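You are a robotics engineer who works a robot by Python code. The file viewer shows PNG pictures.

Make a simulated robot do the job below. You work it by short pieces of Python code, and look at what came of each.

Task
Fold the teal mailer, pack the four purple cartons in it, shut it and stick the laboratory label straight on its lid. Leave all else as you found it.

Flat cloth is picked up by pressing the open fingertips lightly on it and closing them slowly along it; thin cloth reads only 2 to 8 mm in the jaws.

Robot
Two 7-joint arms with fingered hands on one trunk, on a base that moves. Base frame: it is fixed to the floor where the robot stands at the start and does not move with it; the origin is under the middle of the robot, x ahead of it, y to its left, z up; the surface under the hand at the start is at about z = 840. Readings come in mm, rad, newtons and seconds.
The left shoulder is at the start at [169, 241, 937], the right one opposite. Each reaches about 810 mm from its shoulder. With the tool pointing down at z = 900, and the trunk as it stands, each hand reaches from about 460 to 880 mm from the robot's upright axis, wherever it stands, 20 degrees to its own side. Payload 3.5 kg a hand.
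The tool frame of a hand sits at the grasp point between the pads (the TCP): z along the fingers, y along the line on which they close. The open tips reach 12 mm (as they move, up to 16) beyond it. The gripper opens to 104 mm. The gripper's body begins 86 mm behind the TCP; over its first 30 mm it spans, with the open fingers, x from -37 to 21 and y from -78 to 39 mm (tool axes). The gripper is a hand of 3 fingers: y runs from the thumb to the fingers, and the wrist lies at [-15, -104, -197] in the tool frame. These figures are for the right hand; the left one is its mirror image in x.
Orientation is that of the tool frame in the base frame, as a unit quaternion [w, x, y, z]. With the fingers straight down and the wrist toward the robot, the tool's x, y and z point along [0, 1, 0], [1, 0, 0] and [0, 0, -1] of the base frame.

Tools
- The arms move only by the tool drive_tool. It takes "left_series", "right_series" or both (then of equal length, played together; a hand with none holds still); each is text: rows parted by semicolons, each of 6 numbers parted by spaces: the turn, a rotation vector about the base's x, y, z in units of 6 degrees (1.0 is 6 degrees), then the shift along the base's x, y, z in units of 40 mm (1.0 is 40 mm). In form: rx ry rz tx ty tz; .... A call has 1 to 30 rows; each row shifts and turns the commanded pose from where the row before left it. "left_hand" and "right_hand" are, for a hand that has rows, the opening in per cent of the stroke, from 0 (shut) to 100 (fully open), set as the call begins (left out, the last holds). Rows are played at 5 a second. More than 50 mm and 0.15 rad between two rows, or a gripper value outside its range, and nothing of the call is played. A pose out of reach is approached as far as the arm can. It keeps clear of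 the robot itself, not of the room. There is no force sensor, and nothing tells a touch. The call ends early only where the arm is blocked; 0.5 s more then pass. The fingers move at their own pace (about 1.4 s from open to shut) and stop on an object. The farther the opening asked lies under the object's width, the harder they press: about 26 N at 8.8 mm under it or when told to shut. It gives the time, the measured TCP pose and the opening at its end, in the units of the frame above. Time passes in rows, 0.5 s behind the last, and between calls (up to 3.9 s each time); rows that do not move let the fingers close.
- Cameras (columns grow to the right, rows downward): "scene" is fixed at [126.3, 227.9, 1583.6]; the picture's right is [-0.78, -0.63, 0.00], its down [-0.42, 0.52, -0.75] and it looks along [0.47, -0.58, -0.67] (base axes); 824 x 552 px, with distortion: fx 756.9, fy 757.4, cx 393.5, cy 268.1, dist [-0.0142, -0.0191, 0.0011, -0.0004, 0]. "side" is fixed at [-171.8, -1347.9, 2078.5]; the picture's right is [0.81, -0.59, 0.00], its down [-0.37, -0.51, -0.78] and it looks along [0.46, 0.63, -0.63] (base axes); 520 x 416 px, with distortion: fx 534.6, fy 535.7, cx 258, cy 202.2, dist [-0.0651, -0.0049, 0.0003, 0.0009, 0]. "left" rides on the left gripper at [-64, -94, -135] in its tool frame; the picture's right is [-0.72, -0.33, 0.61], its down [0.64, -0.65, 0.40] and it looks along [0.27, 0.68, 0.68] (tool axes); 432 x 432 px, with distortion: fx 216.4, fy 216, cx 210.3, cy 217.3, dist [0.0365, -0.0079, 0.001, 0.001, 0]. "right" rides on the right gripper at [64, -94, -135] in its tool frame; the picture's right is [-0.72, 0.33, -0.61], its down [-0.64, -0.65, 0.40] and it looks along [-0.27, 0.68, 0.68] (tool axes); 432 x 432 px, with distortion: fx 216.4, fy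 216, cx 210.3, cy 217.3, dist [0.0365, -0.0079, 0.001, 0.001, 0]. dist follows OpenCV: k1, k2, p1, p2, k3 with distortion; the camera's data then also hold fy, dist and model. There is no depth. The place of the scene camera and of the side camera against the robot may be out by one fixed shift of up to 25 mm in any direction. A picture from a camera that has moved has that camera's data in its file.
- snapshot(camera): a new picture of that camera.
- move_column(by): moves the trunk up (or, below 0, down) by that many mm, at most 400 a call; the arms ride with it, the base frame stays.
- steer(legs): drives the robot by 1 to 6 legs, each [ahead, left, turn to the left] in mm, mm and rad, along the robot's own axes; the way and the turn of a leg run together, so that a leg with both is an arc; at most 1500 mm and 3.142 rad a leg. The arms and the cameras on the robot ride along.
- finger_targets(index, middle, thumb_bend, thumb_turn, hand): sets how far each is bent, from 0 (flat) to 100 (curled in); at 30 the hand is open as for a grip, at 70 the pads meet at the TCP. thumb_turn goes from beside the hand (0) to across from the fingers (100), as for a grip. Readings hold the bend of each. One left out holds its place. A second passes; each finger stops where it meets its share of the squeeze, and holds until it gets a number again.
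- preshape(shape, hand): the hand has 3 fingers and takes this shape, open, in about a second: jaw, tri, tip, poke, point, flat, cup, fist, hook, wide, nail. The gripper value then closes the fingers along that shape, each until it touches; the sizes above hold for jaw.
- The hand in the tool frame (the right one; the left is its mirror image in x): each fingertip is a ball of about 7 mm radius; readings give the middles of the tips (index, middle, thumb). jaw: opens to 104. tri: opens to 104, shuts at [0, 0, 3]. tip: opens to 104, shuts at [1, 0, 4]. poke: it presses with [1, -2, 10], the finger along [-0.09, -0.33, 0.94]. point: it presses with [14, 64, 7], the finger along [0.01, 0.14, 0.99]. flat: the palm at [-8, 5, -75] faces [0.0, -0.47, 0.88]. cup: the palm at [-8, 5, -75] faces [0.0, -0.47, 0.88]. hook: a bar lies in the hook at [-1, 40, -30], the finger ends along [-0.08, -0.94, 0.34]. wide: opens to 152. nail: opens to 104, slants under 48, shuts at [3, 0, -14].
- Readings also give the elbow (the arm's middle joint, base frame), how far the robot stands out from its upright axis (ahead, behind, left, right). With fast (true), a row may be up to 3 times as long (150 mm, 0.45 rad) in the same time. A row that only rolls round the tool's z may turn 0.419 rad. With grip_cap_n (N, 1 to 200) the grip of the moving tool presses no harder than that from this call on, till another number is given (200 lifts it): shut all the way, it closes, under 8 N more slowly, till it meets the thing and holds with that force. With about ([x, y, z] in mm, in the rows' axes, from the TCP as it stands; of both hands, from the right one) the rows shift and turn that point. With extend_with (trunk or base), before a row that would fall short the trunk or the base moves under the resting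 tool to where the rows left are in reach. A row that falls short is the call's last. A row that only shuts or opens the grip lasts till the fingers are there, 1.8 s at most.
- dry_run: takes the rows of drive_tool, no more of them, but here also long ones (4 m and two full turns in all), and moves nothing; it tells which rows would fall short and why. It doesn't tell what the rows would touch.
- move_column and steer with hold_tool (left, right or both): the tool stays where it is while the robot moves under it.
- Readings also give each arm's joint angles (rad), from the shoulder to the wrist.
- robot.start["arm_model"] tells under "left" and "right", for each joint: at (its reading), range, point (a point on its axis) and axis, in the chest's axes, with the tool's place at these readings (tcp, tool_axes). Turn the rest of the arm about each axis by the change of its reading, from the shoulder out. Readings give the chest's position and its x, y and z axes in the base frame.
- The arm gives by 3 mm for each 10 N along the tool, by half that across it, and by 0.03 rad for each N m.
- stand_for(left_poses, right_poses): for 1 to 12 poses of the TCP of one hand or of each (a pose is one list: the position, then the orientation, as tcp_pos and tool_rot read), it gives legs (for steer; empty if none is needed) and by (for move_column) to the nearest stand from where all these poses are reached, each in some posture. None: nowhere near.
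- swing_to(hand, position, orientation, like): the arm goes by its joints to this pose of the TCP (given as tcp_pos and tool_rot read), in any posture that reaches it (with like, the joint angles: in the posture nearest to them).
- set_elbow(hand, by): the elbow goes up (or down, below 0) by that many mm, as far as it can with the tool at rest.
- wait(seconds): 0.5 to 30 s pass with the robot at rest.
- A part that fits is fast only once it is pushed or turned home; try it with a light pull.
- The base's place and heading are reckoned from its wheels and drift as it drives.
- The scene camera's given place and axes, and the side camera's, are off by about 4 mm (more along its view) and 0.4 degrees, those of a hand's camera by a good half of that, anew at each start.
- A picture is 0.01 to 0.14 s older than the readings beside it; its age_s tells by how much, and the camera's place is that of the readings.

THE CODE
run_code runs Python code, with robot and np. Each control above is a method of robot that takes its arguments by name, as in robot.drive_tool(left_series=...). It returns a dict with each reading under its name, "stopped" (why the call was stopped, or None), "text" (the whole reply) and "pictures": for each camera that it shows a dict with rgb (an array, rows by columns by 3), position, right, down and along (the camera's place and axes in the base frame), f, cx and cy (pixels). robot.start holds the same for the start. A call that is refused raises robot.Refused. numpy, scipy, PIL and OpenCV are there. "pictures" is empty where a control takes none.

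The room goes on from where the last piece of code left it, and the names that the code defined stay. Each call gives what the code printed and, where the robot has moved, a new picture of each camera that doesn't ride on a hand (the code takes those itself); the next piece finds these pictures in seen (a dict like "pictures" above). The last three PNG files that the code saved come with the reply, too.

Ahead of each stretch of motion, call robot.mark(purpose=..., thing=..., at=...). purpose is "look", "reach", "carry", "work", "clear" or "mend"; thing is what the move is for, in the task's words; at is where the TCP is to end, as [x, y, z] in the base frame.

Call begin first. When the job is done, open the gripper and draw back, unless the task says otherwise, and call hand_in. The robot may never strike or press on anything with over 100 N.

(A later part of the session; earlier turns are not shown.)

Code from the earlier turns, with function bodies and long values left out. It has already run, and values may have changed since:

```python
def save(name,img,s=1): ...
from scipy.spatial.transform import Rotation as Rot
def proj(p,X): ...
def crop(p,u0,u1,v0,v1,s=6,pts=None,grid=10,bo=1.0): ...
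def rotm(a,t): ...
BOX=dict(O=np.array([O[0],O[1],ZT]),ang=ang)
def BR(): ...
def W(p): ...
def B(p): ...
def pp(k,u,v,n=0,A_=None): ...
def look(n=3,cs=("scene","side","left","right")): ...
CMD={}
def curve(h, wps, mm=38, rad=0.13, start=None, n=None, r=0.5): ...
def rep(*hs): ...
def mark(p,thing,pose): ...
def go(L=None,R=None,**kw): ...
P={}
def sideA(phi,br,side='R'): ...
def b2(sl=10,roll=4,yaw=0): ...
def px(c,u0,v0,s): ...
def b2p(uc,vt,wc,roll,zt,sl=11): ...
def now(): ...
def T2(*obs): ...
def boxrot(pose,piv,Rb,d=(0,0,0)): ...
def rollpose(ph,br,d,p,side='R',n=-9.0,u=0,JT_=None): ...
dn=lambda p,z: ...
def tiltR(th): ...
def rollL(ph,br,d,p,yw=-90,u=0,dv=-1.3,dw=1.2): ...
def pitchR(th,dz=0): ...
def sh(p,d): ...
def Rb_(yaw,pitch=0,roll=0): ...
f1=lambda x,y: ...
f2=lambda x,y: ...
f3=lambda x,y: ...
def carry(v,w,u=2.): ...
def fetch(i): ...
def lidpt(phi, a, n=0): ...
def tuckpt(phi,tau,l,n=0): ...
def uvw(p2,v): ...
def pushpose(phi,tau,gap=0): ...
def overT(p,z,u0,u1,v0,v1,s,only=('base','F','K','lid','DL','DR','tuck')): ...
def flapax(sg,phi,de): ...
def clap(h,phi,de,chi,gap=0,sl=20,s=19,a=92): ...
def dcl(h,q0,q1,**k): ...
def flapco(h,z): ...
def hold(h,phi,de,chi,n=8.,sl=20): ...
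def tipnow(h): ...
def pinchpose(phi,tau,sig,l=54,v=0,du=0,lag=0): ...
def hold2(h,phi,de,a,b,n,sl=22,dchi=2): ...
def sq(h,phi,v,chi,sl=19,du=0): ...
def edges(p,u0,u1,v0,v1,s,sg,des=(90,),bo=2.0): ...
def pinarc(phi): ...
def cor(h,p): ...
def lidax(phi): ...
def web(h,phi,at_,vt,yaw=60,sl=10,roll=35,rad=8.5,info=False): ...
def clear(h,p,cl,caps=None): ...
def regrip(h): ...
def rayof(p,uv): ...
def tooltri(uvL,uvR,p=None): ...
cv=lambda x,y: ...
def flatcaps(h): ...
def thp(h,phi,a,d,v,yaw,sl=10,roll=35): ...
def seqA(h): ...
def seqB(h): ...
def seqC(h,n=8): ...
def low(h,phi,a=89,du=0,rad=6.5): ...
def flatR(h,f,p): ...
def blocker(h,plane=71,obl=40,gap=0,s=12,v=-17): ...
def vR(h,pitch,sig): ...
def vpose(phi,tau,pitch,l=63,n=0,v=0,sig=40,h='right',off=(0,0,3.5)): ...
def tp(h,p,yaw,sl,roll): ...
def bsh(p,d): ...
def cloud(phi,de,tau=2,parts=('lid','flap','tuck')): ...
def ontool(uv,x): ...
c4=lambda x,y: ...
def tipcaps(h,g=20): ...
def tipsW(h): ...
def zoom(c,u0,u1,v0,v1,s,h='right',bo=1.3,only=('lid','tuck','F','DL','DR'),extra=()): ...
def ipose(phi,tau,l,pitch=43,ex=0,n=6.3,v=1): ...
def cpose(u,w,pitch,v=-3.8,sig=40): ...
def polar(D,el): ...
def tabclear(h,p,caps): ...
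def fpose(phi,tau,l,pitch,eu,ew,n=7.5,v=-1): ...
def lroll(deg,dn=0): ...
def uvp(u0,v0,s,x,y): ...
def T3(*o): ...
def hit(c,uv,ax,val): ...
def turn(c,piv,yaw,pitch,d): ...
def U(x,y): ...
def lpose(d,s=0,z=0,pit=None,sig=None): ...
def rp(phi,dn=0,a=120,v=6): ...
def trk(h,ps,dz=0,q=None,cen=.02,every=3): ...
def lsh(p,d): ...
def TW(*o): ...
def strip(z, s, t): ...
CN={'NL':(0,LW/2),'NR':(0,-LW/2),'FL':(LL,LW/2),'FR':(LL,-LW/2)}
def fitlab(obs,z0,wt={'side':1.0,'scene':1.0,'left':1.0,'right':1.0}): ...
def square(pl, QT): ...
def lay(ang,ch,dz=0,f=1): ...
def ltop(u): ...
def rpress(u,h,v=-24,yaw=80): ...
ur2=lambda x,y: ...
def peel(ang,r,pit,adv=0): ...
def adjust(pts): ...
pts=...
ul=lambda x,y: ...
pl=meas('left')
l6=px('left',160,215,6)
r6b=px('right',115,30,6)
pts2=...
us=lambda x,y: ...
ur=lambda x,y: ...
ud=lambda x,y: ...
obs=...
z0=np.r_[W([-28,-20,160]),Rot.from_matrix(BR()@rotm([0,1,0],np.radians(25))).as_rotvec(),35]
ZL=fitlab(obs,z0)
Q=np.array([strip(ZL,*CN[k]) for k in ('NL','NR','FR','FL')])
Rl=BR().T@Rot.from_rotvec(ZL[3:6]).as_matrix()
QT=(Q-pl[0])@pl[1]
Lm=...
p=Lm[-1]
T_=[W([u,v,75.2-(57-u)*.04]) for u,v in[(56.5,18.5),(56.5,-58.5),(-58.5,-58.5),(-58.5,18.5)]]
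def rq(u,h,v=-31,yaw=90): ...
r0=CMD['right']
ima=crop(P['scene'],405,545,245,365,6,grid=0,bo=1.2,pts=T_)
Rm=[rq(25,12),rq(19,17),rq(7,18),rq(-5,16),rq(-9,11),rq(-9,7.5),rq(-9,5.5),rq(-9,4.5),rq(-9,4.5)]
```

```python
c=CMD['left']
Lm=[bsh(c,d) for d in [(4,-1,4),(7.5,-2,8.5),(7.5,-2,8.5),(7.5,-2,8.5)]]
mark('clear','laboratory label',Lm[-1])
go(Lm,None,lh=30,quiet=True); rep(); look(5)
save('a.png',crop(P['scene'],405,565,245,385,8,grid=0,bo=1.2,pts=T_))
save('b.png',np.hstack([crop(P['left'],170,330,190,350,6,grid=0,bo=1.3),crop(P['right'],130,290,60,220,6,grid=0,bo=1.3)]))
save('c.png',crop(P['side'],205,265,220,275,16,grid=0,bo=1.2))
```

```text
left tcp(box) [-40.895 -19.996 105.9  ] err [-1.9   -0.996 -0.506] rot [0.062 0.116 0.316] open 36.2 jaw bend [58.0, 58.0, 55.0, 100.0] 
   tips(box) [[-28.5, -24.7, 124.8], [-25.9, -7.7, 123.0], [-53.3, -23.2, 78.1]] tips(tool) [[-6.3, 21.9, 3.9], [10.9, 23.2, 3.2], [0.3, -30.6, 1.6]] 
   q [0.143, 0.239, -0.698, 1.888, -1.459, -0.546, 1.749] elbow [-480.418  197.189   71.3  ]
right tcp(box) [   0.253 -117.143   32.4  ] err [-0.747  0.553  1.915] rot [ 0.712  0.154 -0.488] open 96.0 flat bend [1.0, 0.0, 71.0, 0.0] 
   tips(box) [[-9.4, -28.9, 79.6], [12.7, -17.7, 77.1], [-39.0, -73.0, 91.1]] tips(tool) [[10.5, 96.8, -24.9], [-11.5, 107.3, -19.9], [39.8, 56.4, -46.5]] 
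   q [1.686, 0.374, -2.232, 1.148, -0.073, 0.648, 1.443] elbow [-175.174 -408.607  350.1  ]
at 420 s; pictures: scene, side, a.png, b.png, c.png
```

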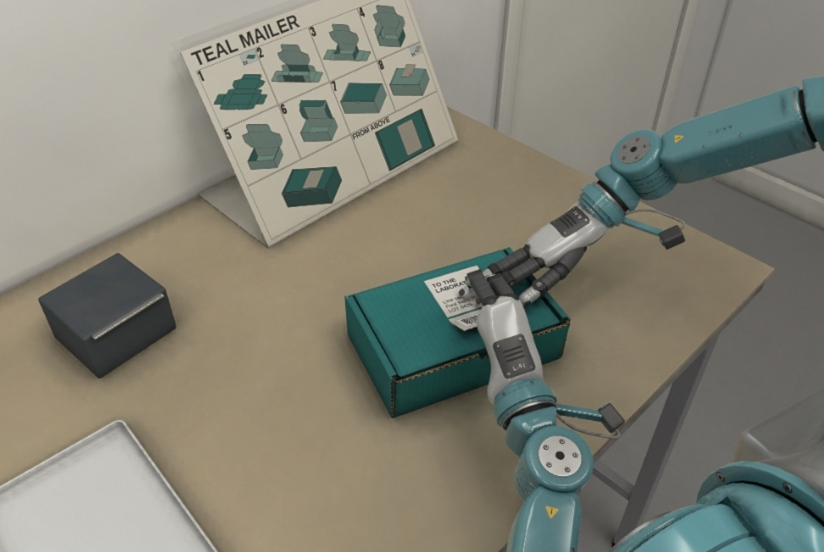

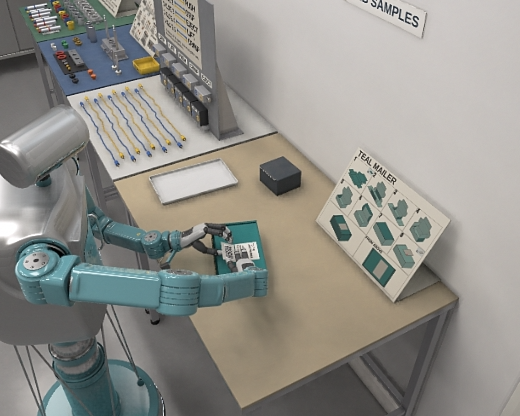

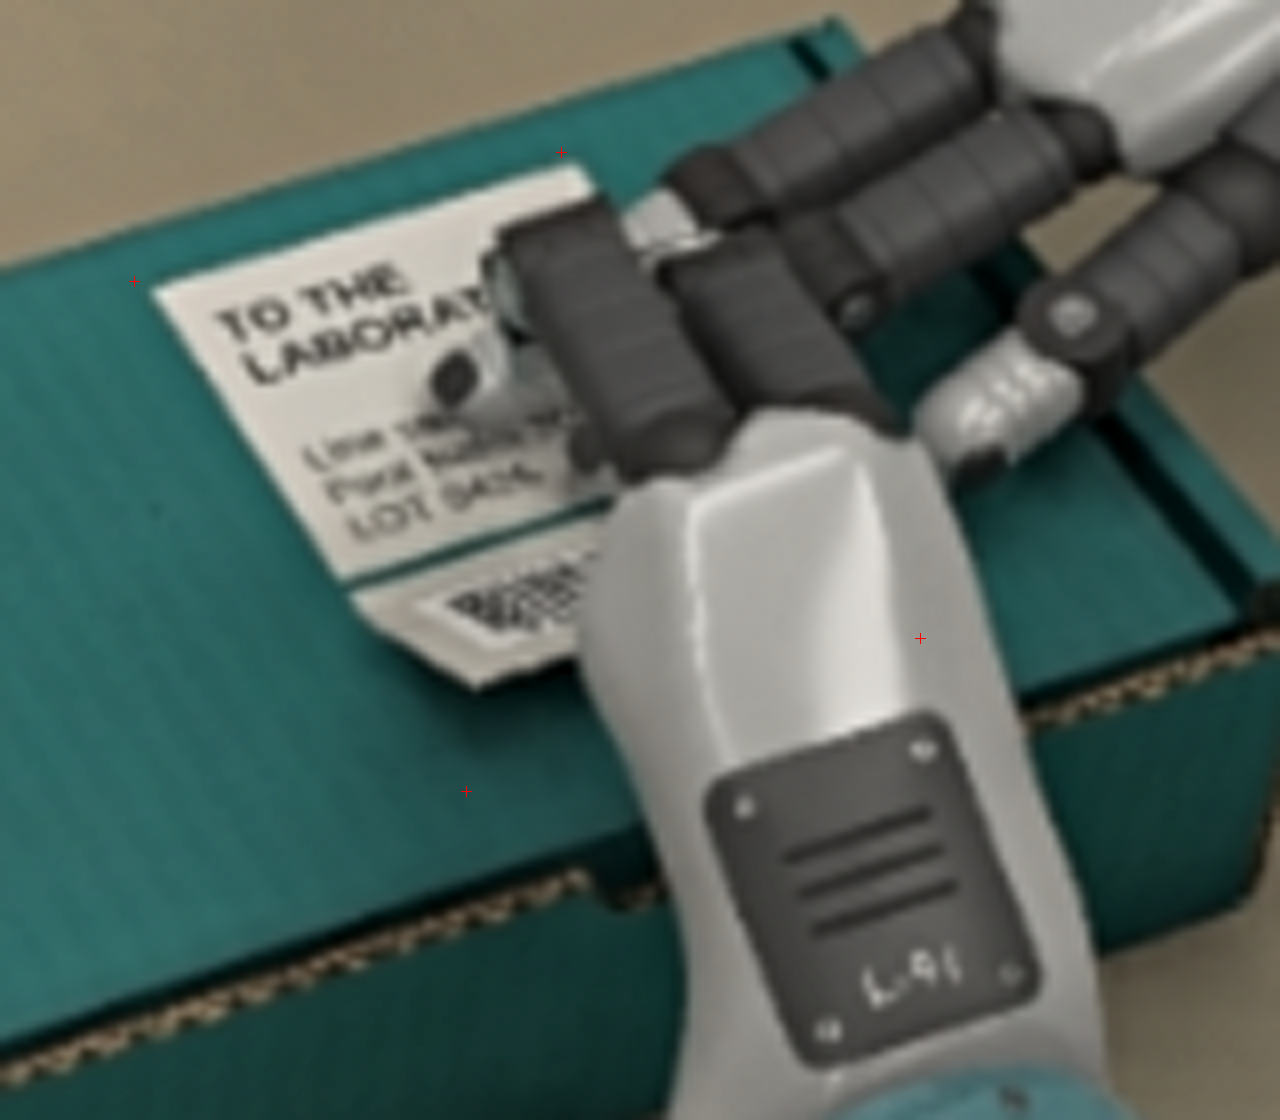

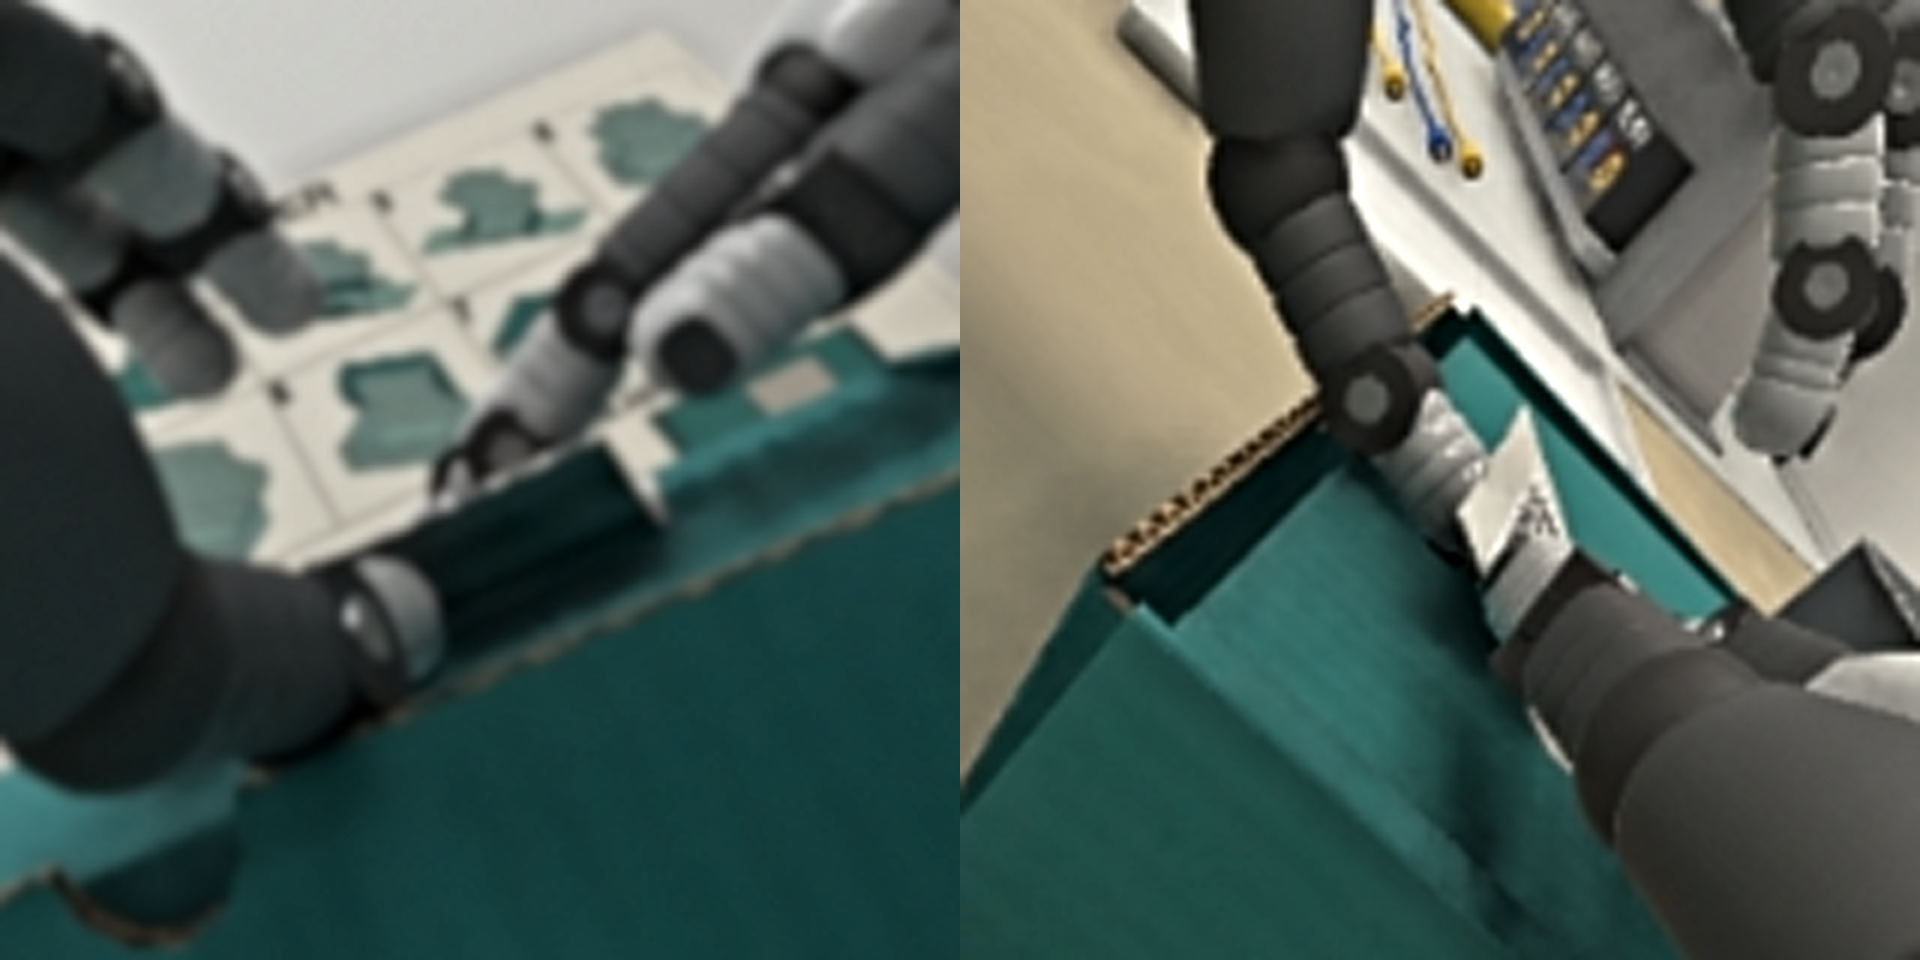

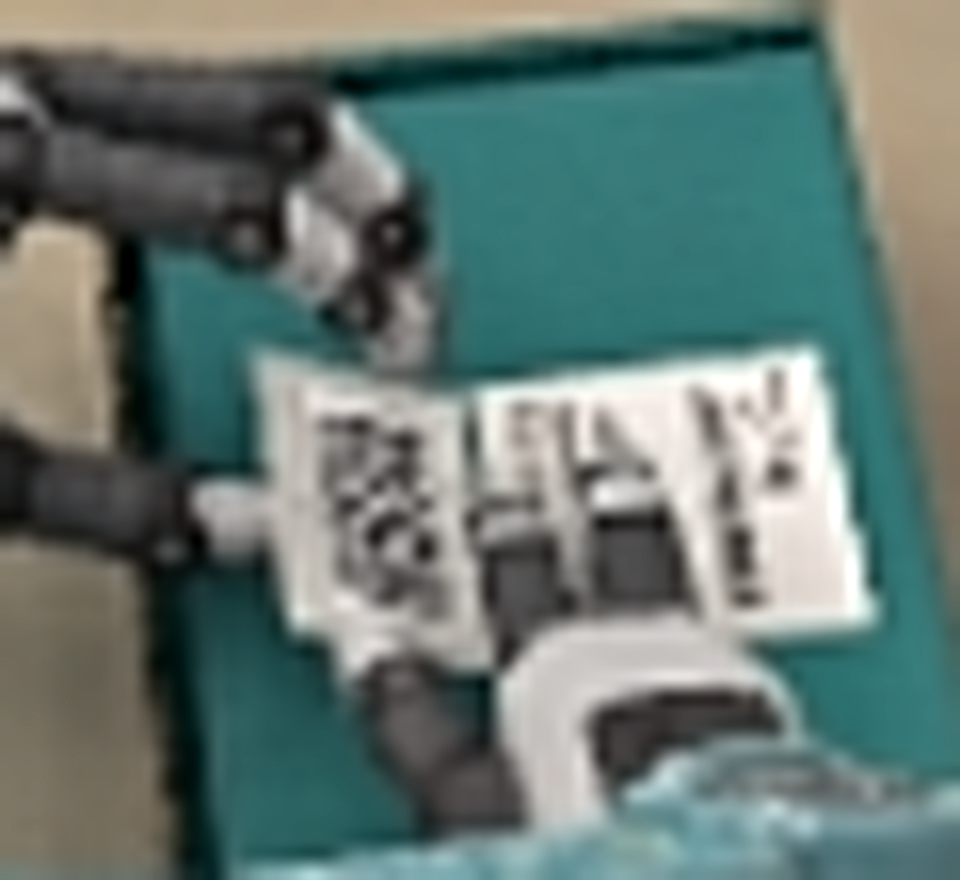

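```python
BOX['O']=W([-1,-1,0])
c=CMD['left']
Lm=[bsh(c,d) for d in [(2,0,1),(3.5,0,1.5)]]; Lm+=[Lm[-1]]*5
Rm=[rq(-8,11,-30),rq(-13,17,-29),rq(-23,20,-28),rq(-31,19,-27),rq(-33,14,-27),rq(-33,10.5,-27),rq(-33,8.5,-27)]
mark('work','laboratory label',Rm[-1])
go(Lm,Rm,quiet=True); rep(); look(5)
save('a.png',crop(P['scene'],405,565,245,385,8,grid=0,bo=1.2,pts=T_))
save('b.png',np.hstack([crop(P['left'],170,330,190,350,6,grid=0,bo=1.3),crop(P['right'],130,290,60,220,6,grid=0,bo=1.3)]))
save('c.png',crop(P['side'],205,265,220,275,16,grid=0,bo=1.2))
```

```text
left tcp(box) [-35.513 -18.934 105.   ] err [-1.018 -0.934 -2.906] rot [0.117 0.337 0.18 ] open 33.2 jaw bend [58.0, 58.0, 56.0, 100.0] 
   tips(box) [[-23.1, -23.7, 123.9], [-20.4, -6.7, 122.0], [-45.0, -21.6, 80.1]] tips(tool) [[-6.3, 21.9, 3.9], [10.9, 23.2, 3.2], [0.7, -26.6, 2.9]] 
   q [0.152, 0.236, -0.695, 1.881, -1.449, -0.541, 1.744] elbow [-474.291  197.062   72.7  ]
right tcp(box) [ -23.09  -114.006   36.2  ] err [-0.09  -0.31   2.675] rot [ 0.847  0.083 -0.608] open 0.1 flat bend [0.0, 0.0, 71.0, 0.0] 
   tips(box) [[-32.3, -25.5, 85.9], [-11.1, -15.5, 80.5], [-62.3, -70.0, 94.9]] tips(tool) [[10.2, 97.7, -27.1], [-10.9, 106.4, -19.4], [39.8, 56.4, -46.5]] 
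   q [1.724, 0.424, -2.244, 1.307, -0.086, 0.552, 1.457] elbow [-178.064 -420.54   364.3  ]
at 422 s; pictures: scene, side, a.png, b.png, c.png
```

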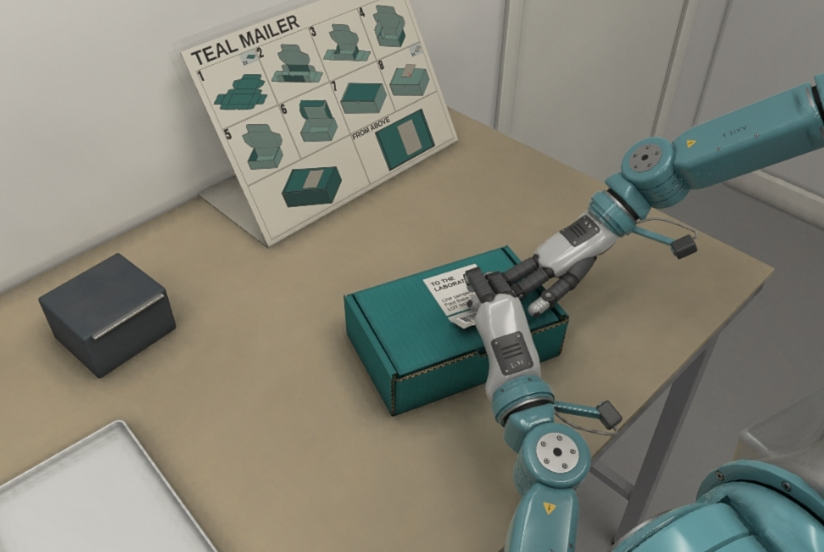

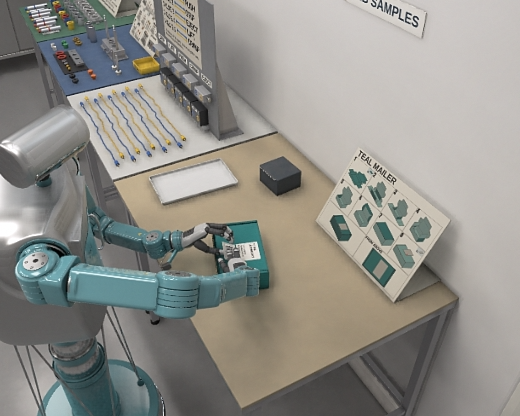

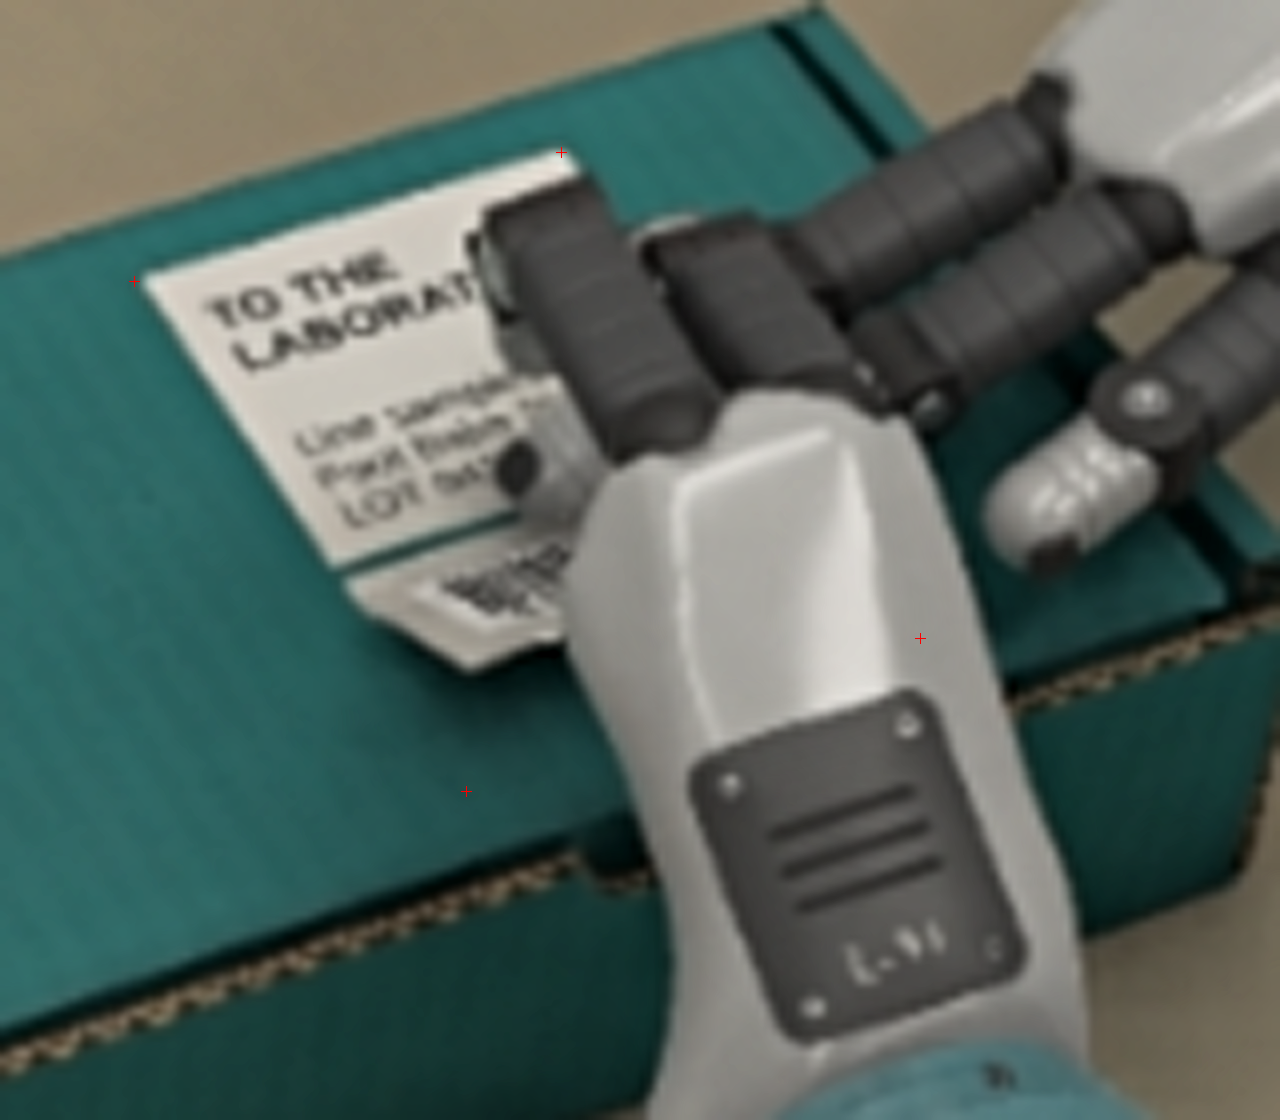

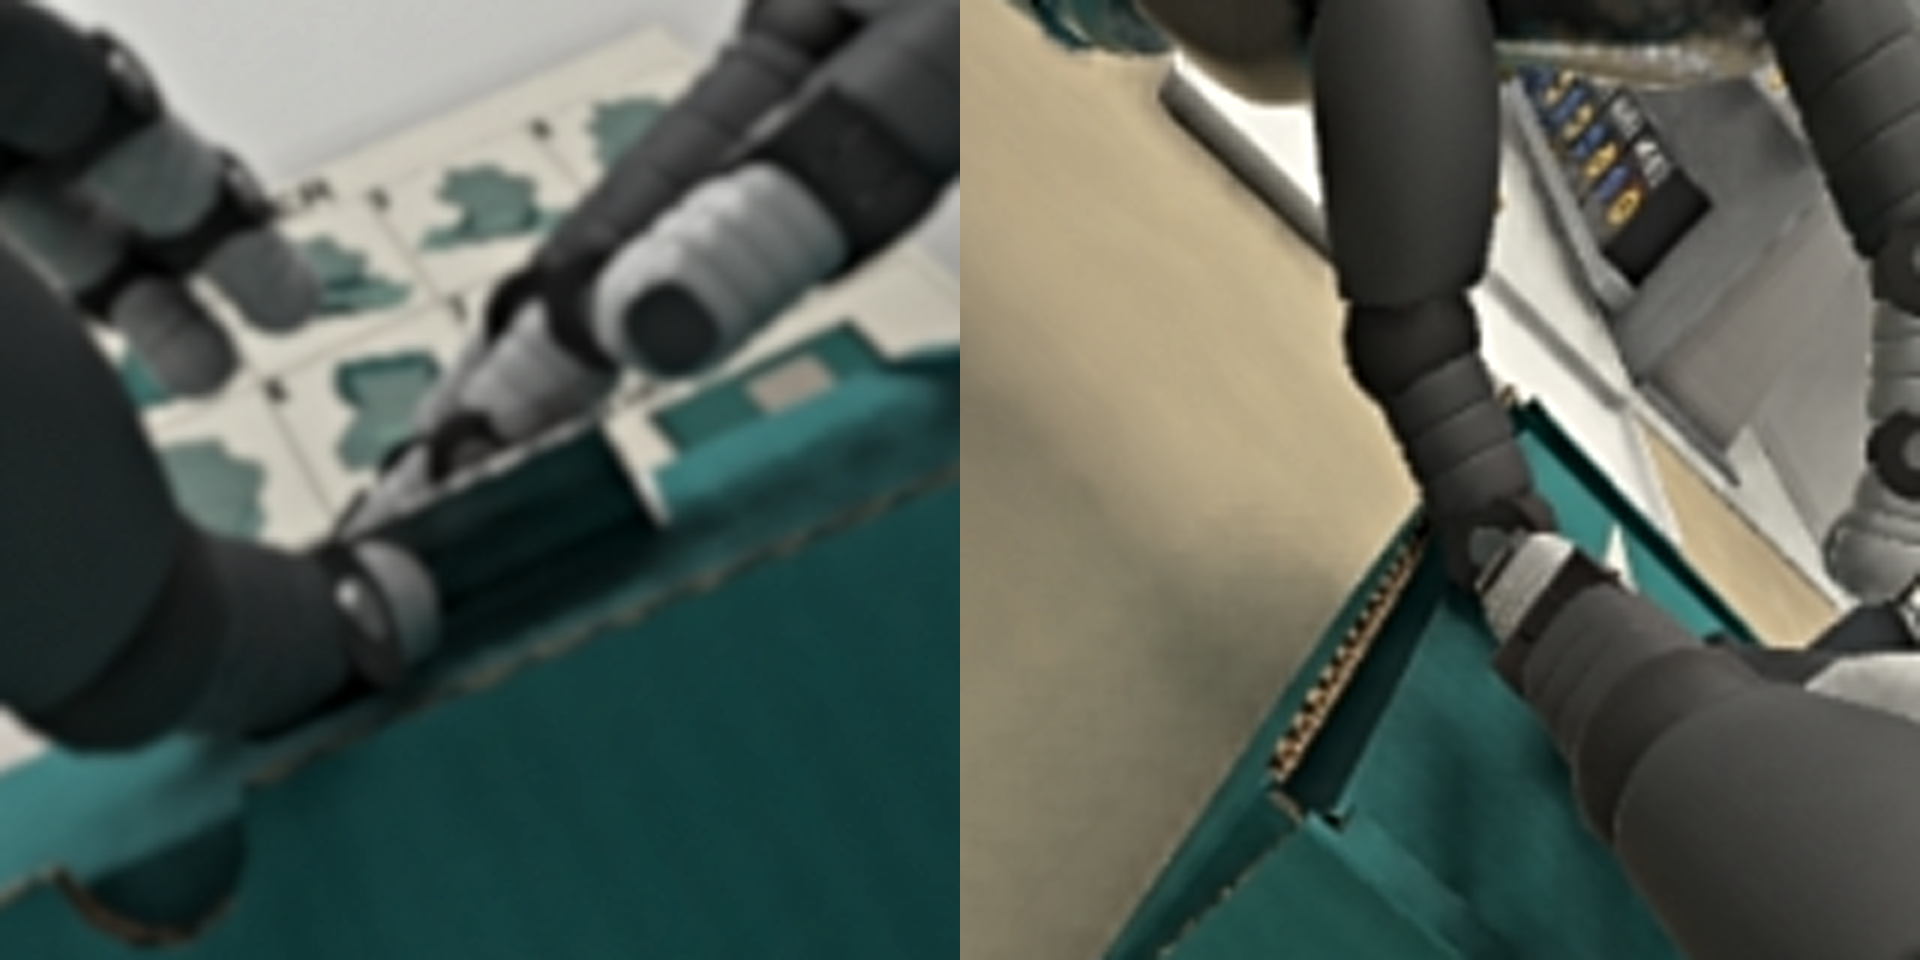

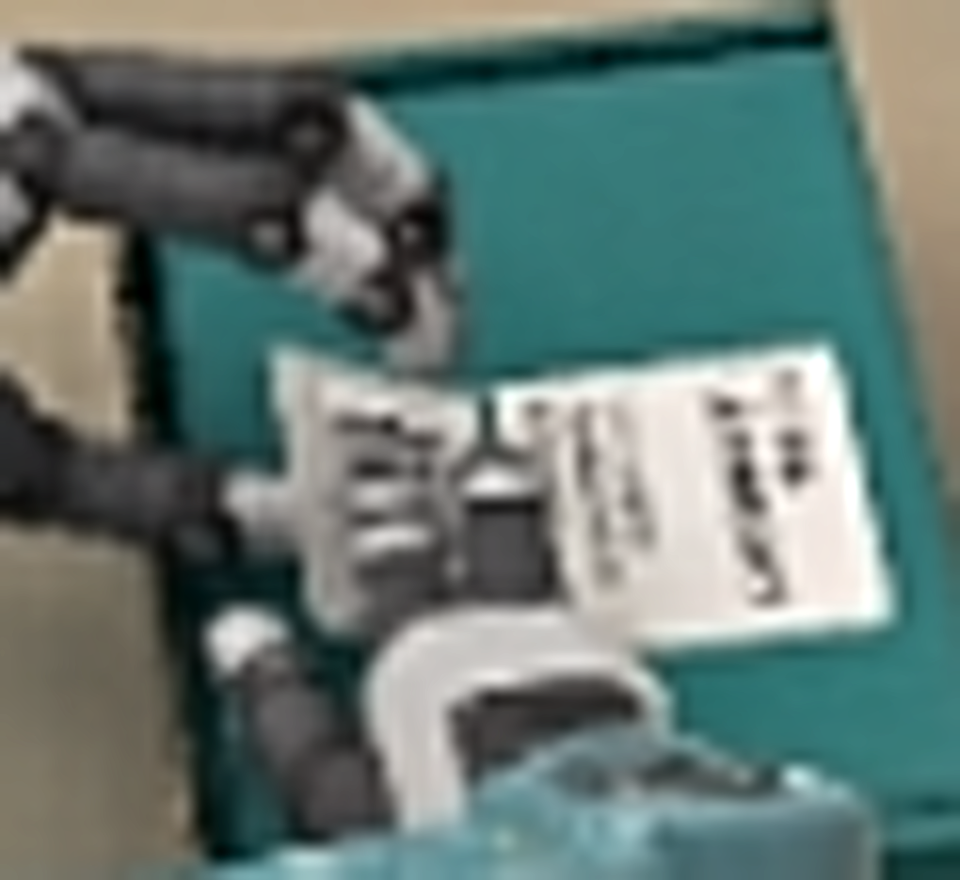

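```python
BOX['O']=W([3,1,0])
c=CMD['left']
Lm=[bsh(c,d) for d in [(-3,0,1),(-6,0,1.5),(-9,0,2),(-12,0,2.5)]]
mark('clear','laboratory label',Lm[-1])
go(Lm,None,quiet=True); rep(); look(5)
save('a.png',crop(P['scene'],405,565,245,385,8,grid=0,bo=1.2,pts=T_))
save('b.png',np.hstack([crop(P['left'],170,330,190,350,6,grid=0,bo=1.3),crop(P['right'],130,290,60,220,6,grid=0,bo=1.3)]))
save('c.png',crop(P['side'],205,265,220,275,16,grid=0,bo=1.2))
```

```text
left tcp(box) [-47.408 -20.24  108.6  ] err [ 2.088 -1.24  -1.806] rot [0.112 0.285 0.37 ] open 30.6 jaw bend [58.0, 58.0, 59.0, 100.0] 
   tips(box) [[-35.0, -24.9, 127.5], [-32.4, -8.0, 125.7], [-54.1, -24.2, 90.8]] tips(tool) [[-6.3, 21.9, 3.9], [10.9, 23.2, 3.2], [-1.4, -19.2, 2.6]] 
   q [0.124, 0.244, -0.698, 1.922, -1.443, -0.55, 1.719] elbow [-486.891  199.004   72.8  ]
right tcp(box) [ -26.885 -115.428   35.6  ] err [-0.885 -0.732  2.075] rot [ 0.347  0.154 -0.236] open 96.0 flat bend [0.0, 0.0, 71.0, 0.0] 
   tips(box) [[-38.6, -27.8, 84.7], [-15.0, -16.9, 79.7], [-66.3, -71.1, 94.0]] tips(tool) [[12.2, 96.5, -27.5], [-11.4, 106.1, -20.2], [39.8, 56.4, -46.5]] 
   q [1.728, 0.421, -2.251, 1.311, -0.089, 0.55, 1.463] elbow [-181.064 -421.54   364.3  ]
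at 423 s; pictures: scene, side, a.png, b.png, c.png
```

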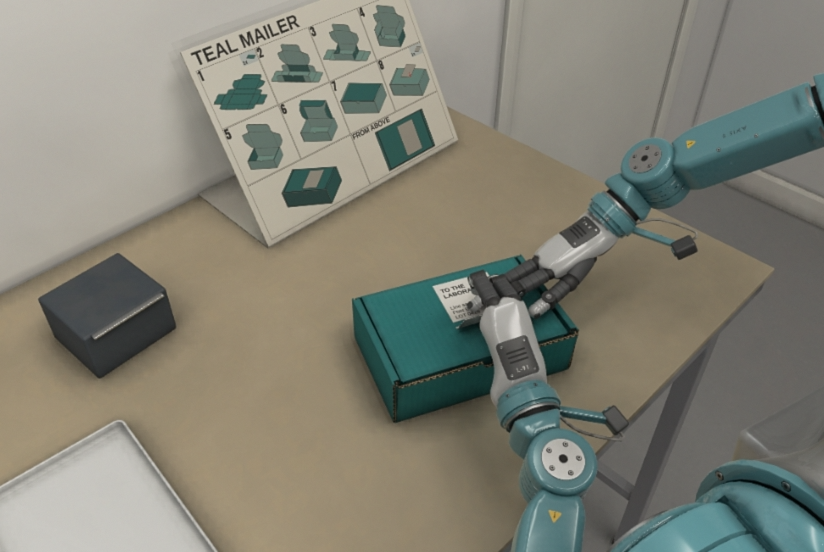

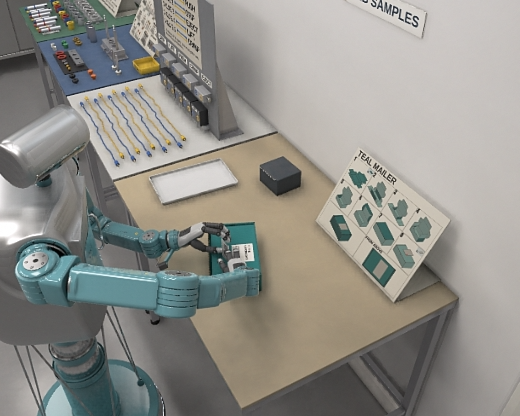

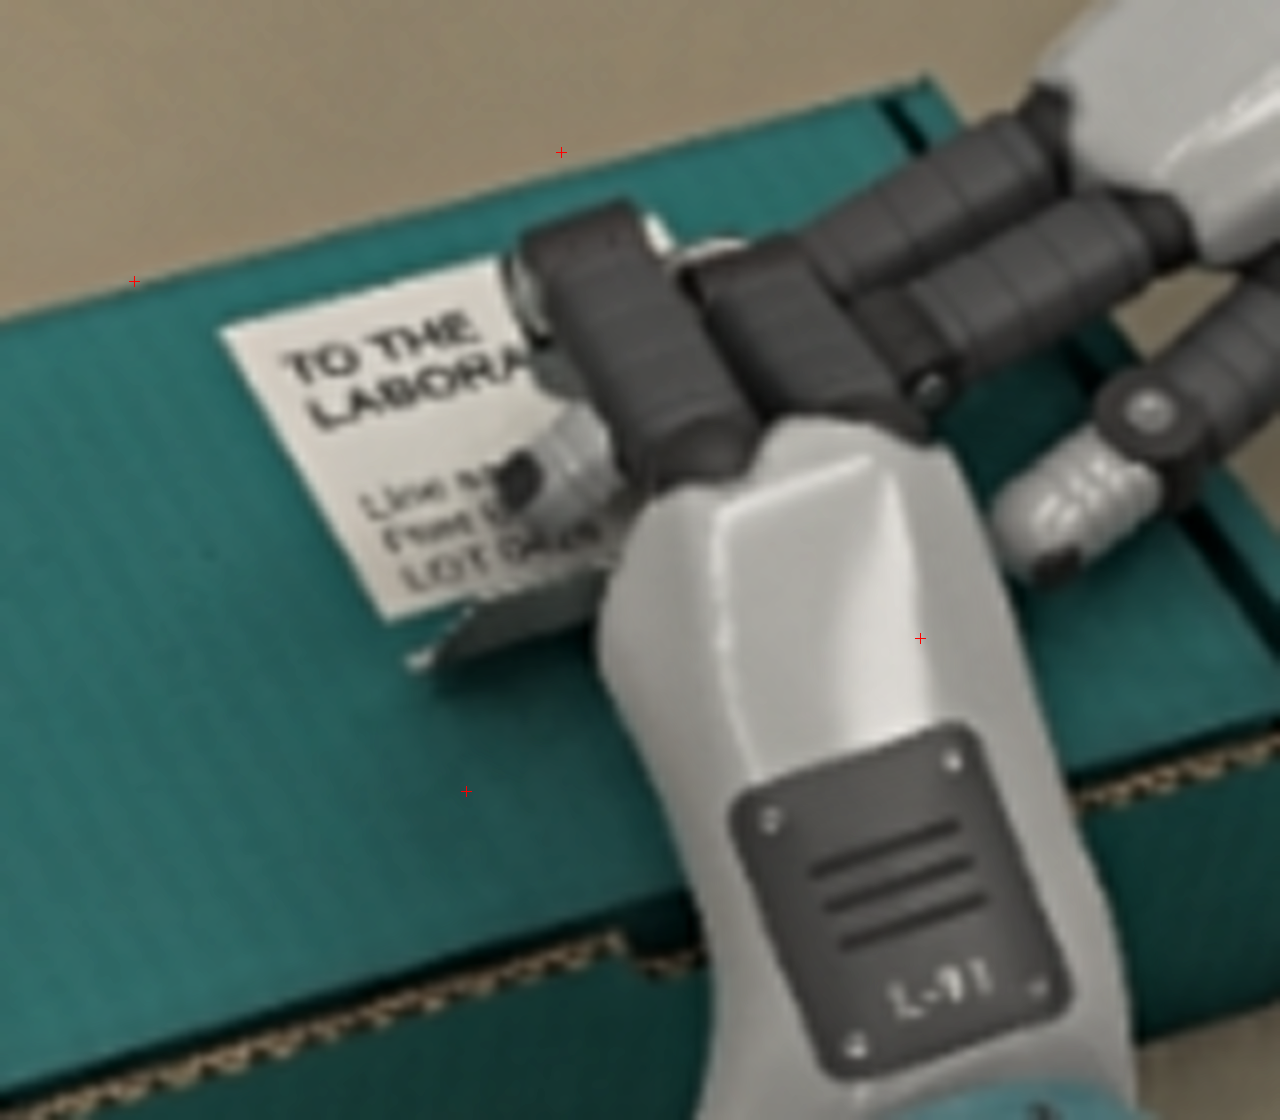

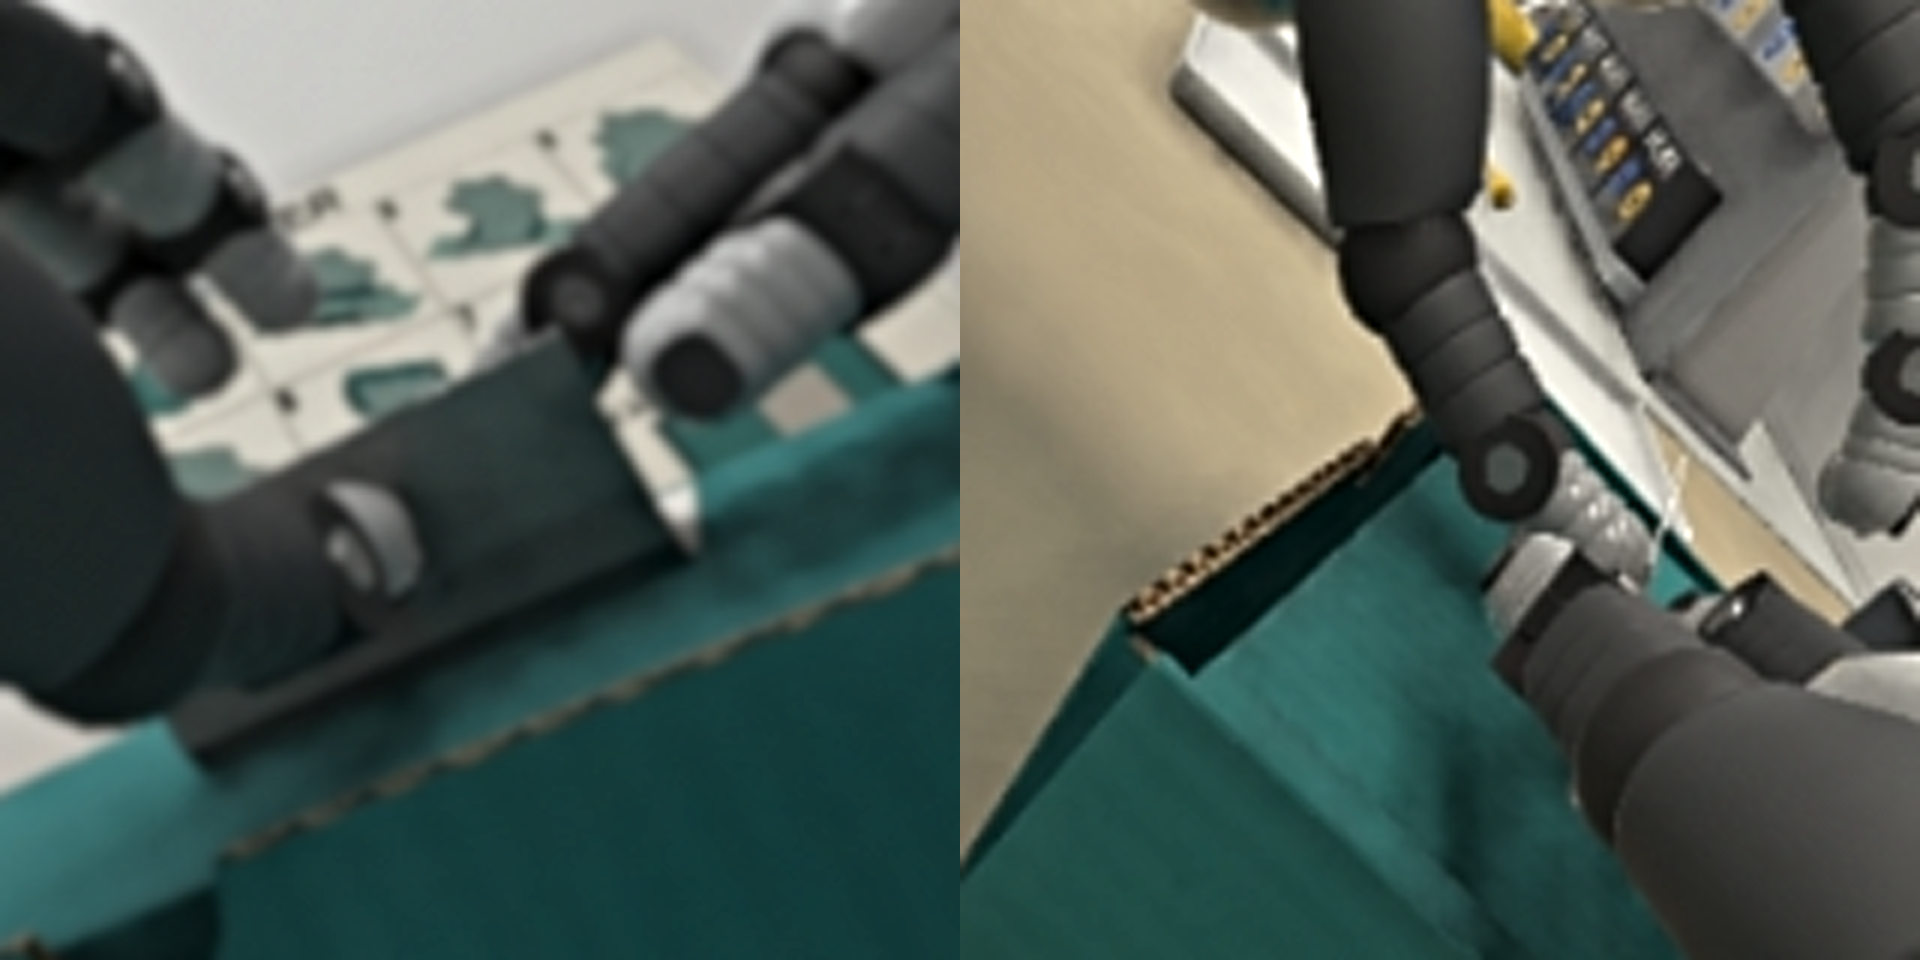

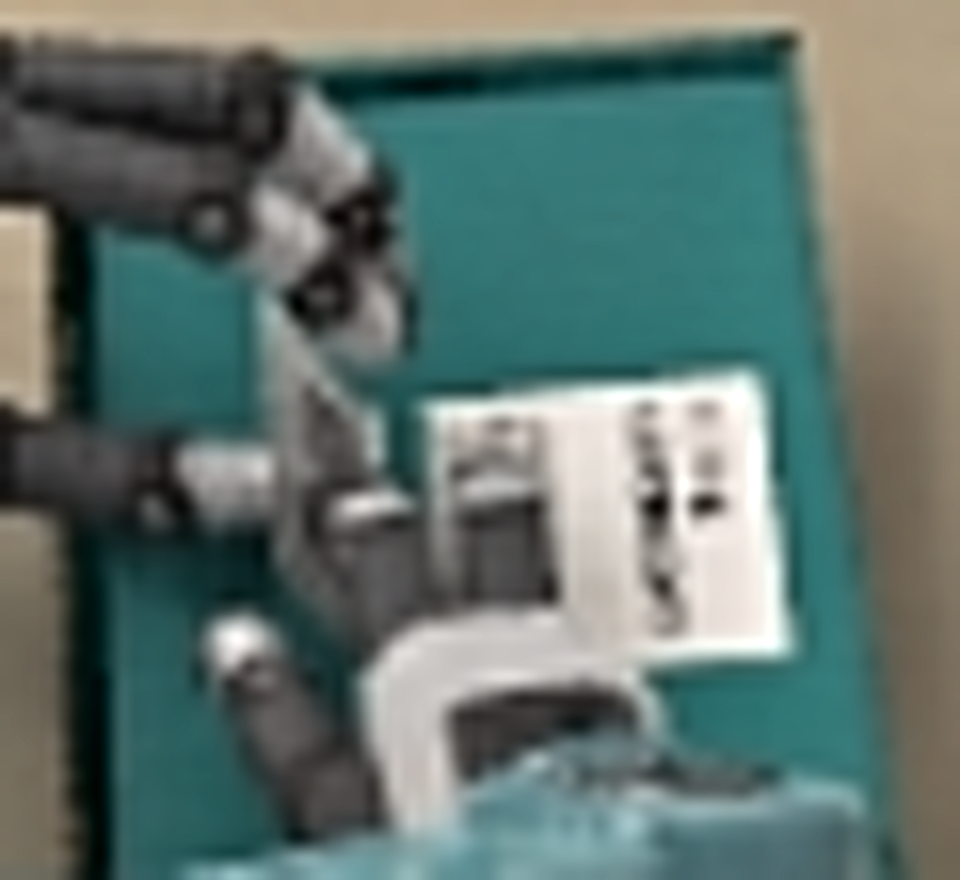

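```python
save('a.png',crop(P['scene'],335,595,235,435,6,grid=0,bo=1.2))
save('b.png',crop(P['side'],195,275,212,300,12,grid=0,bo=1.2))
```

```text
at 423 s; pictures: a.png, b.png
```

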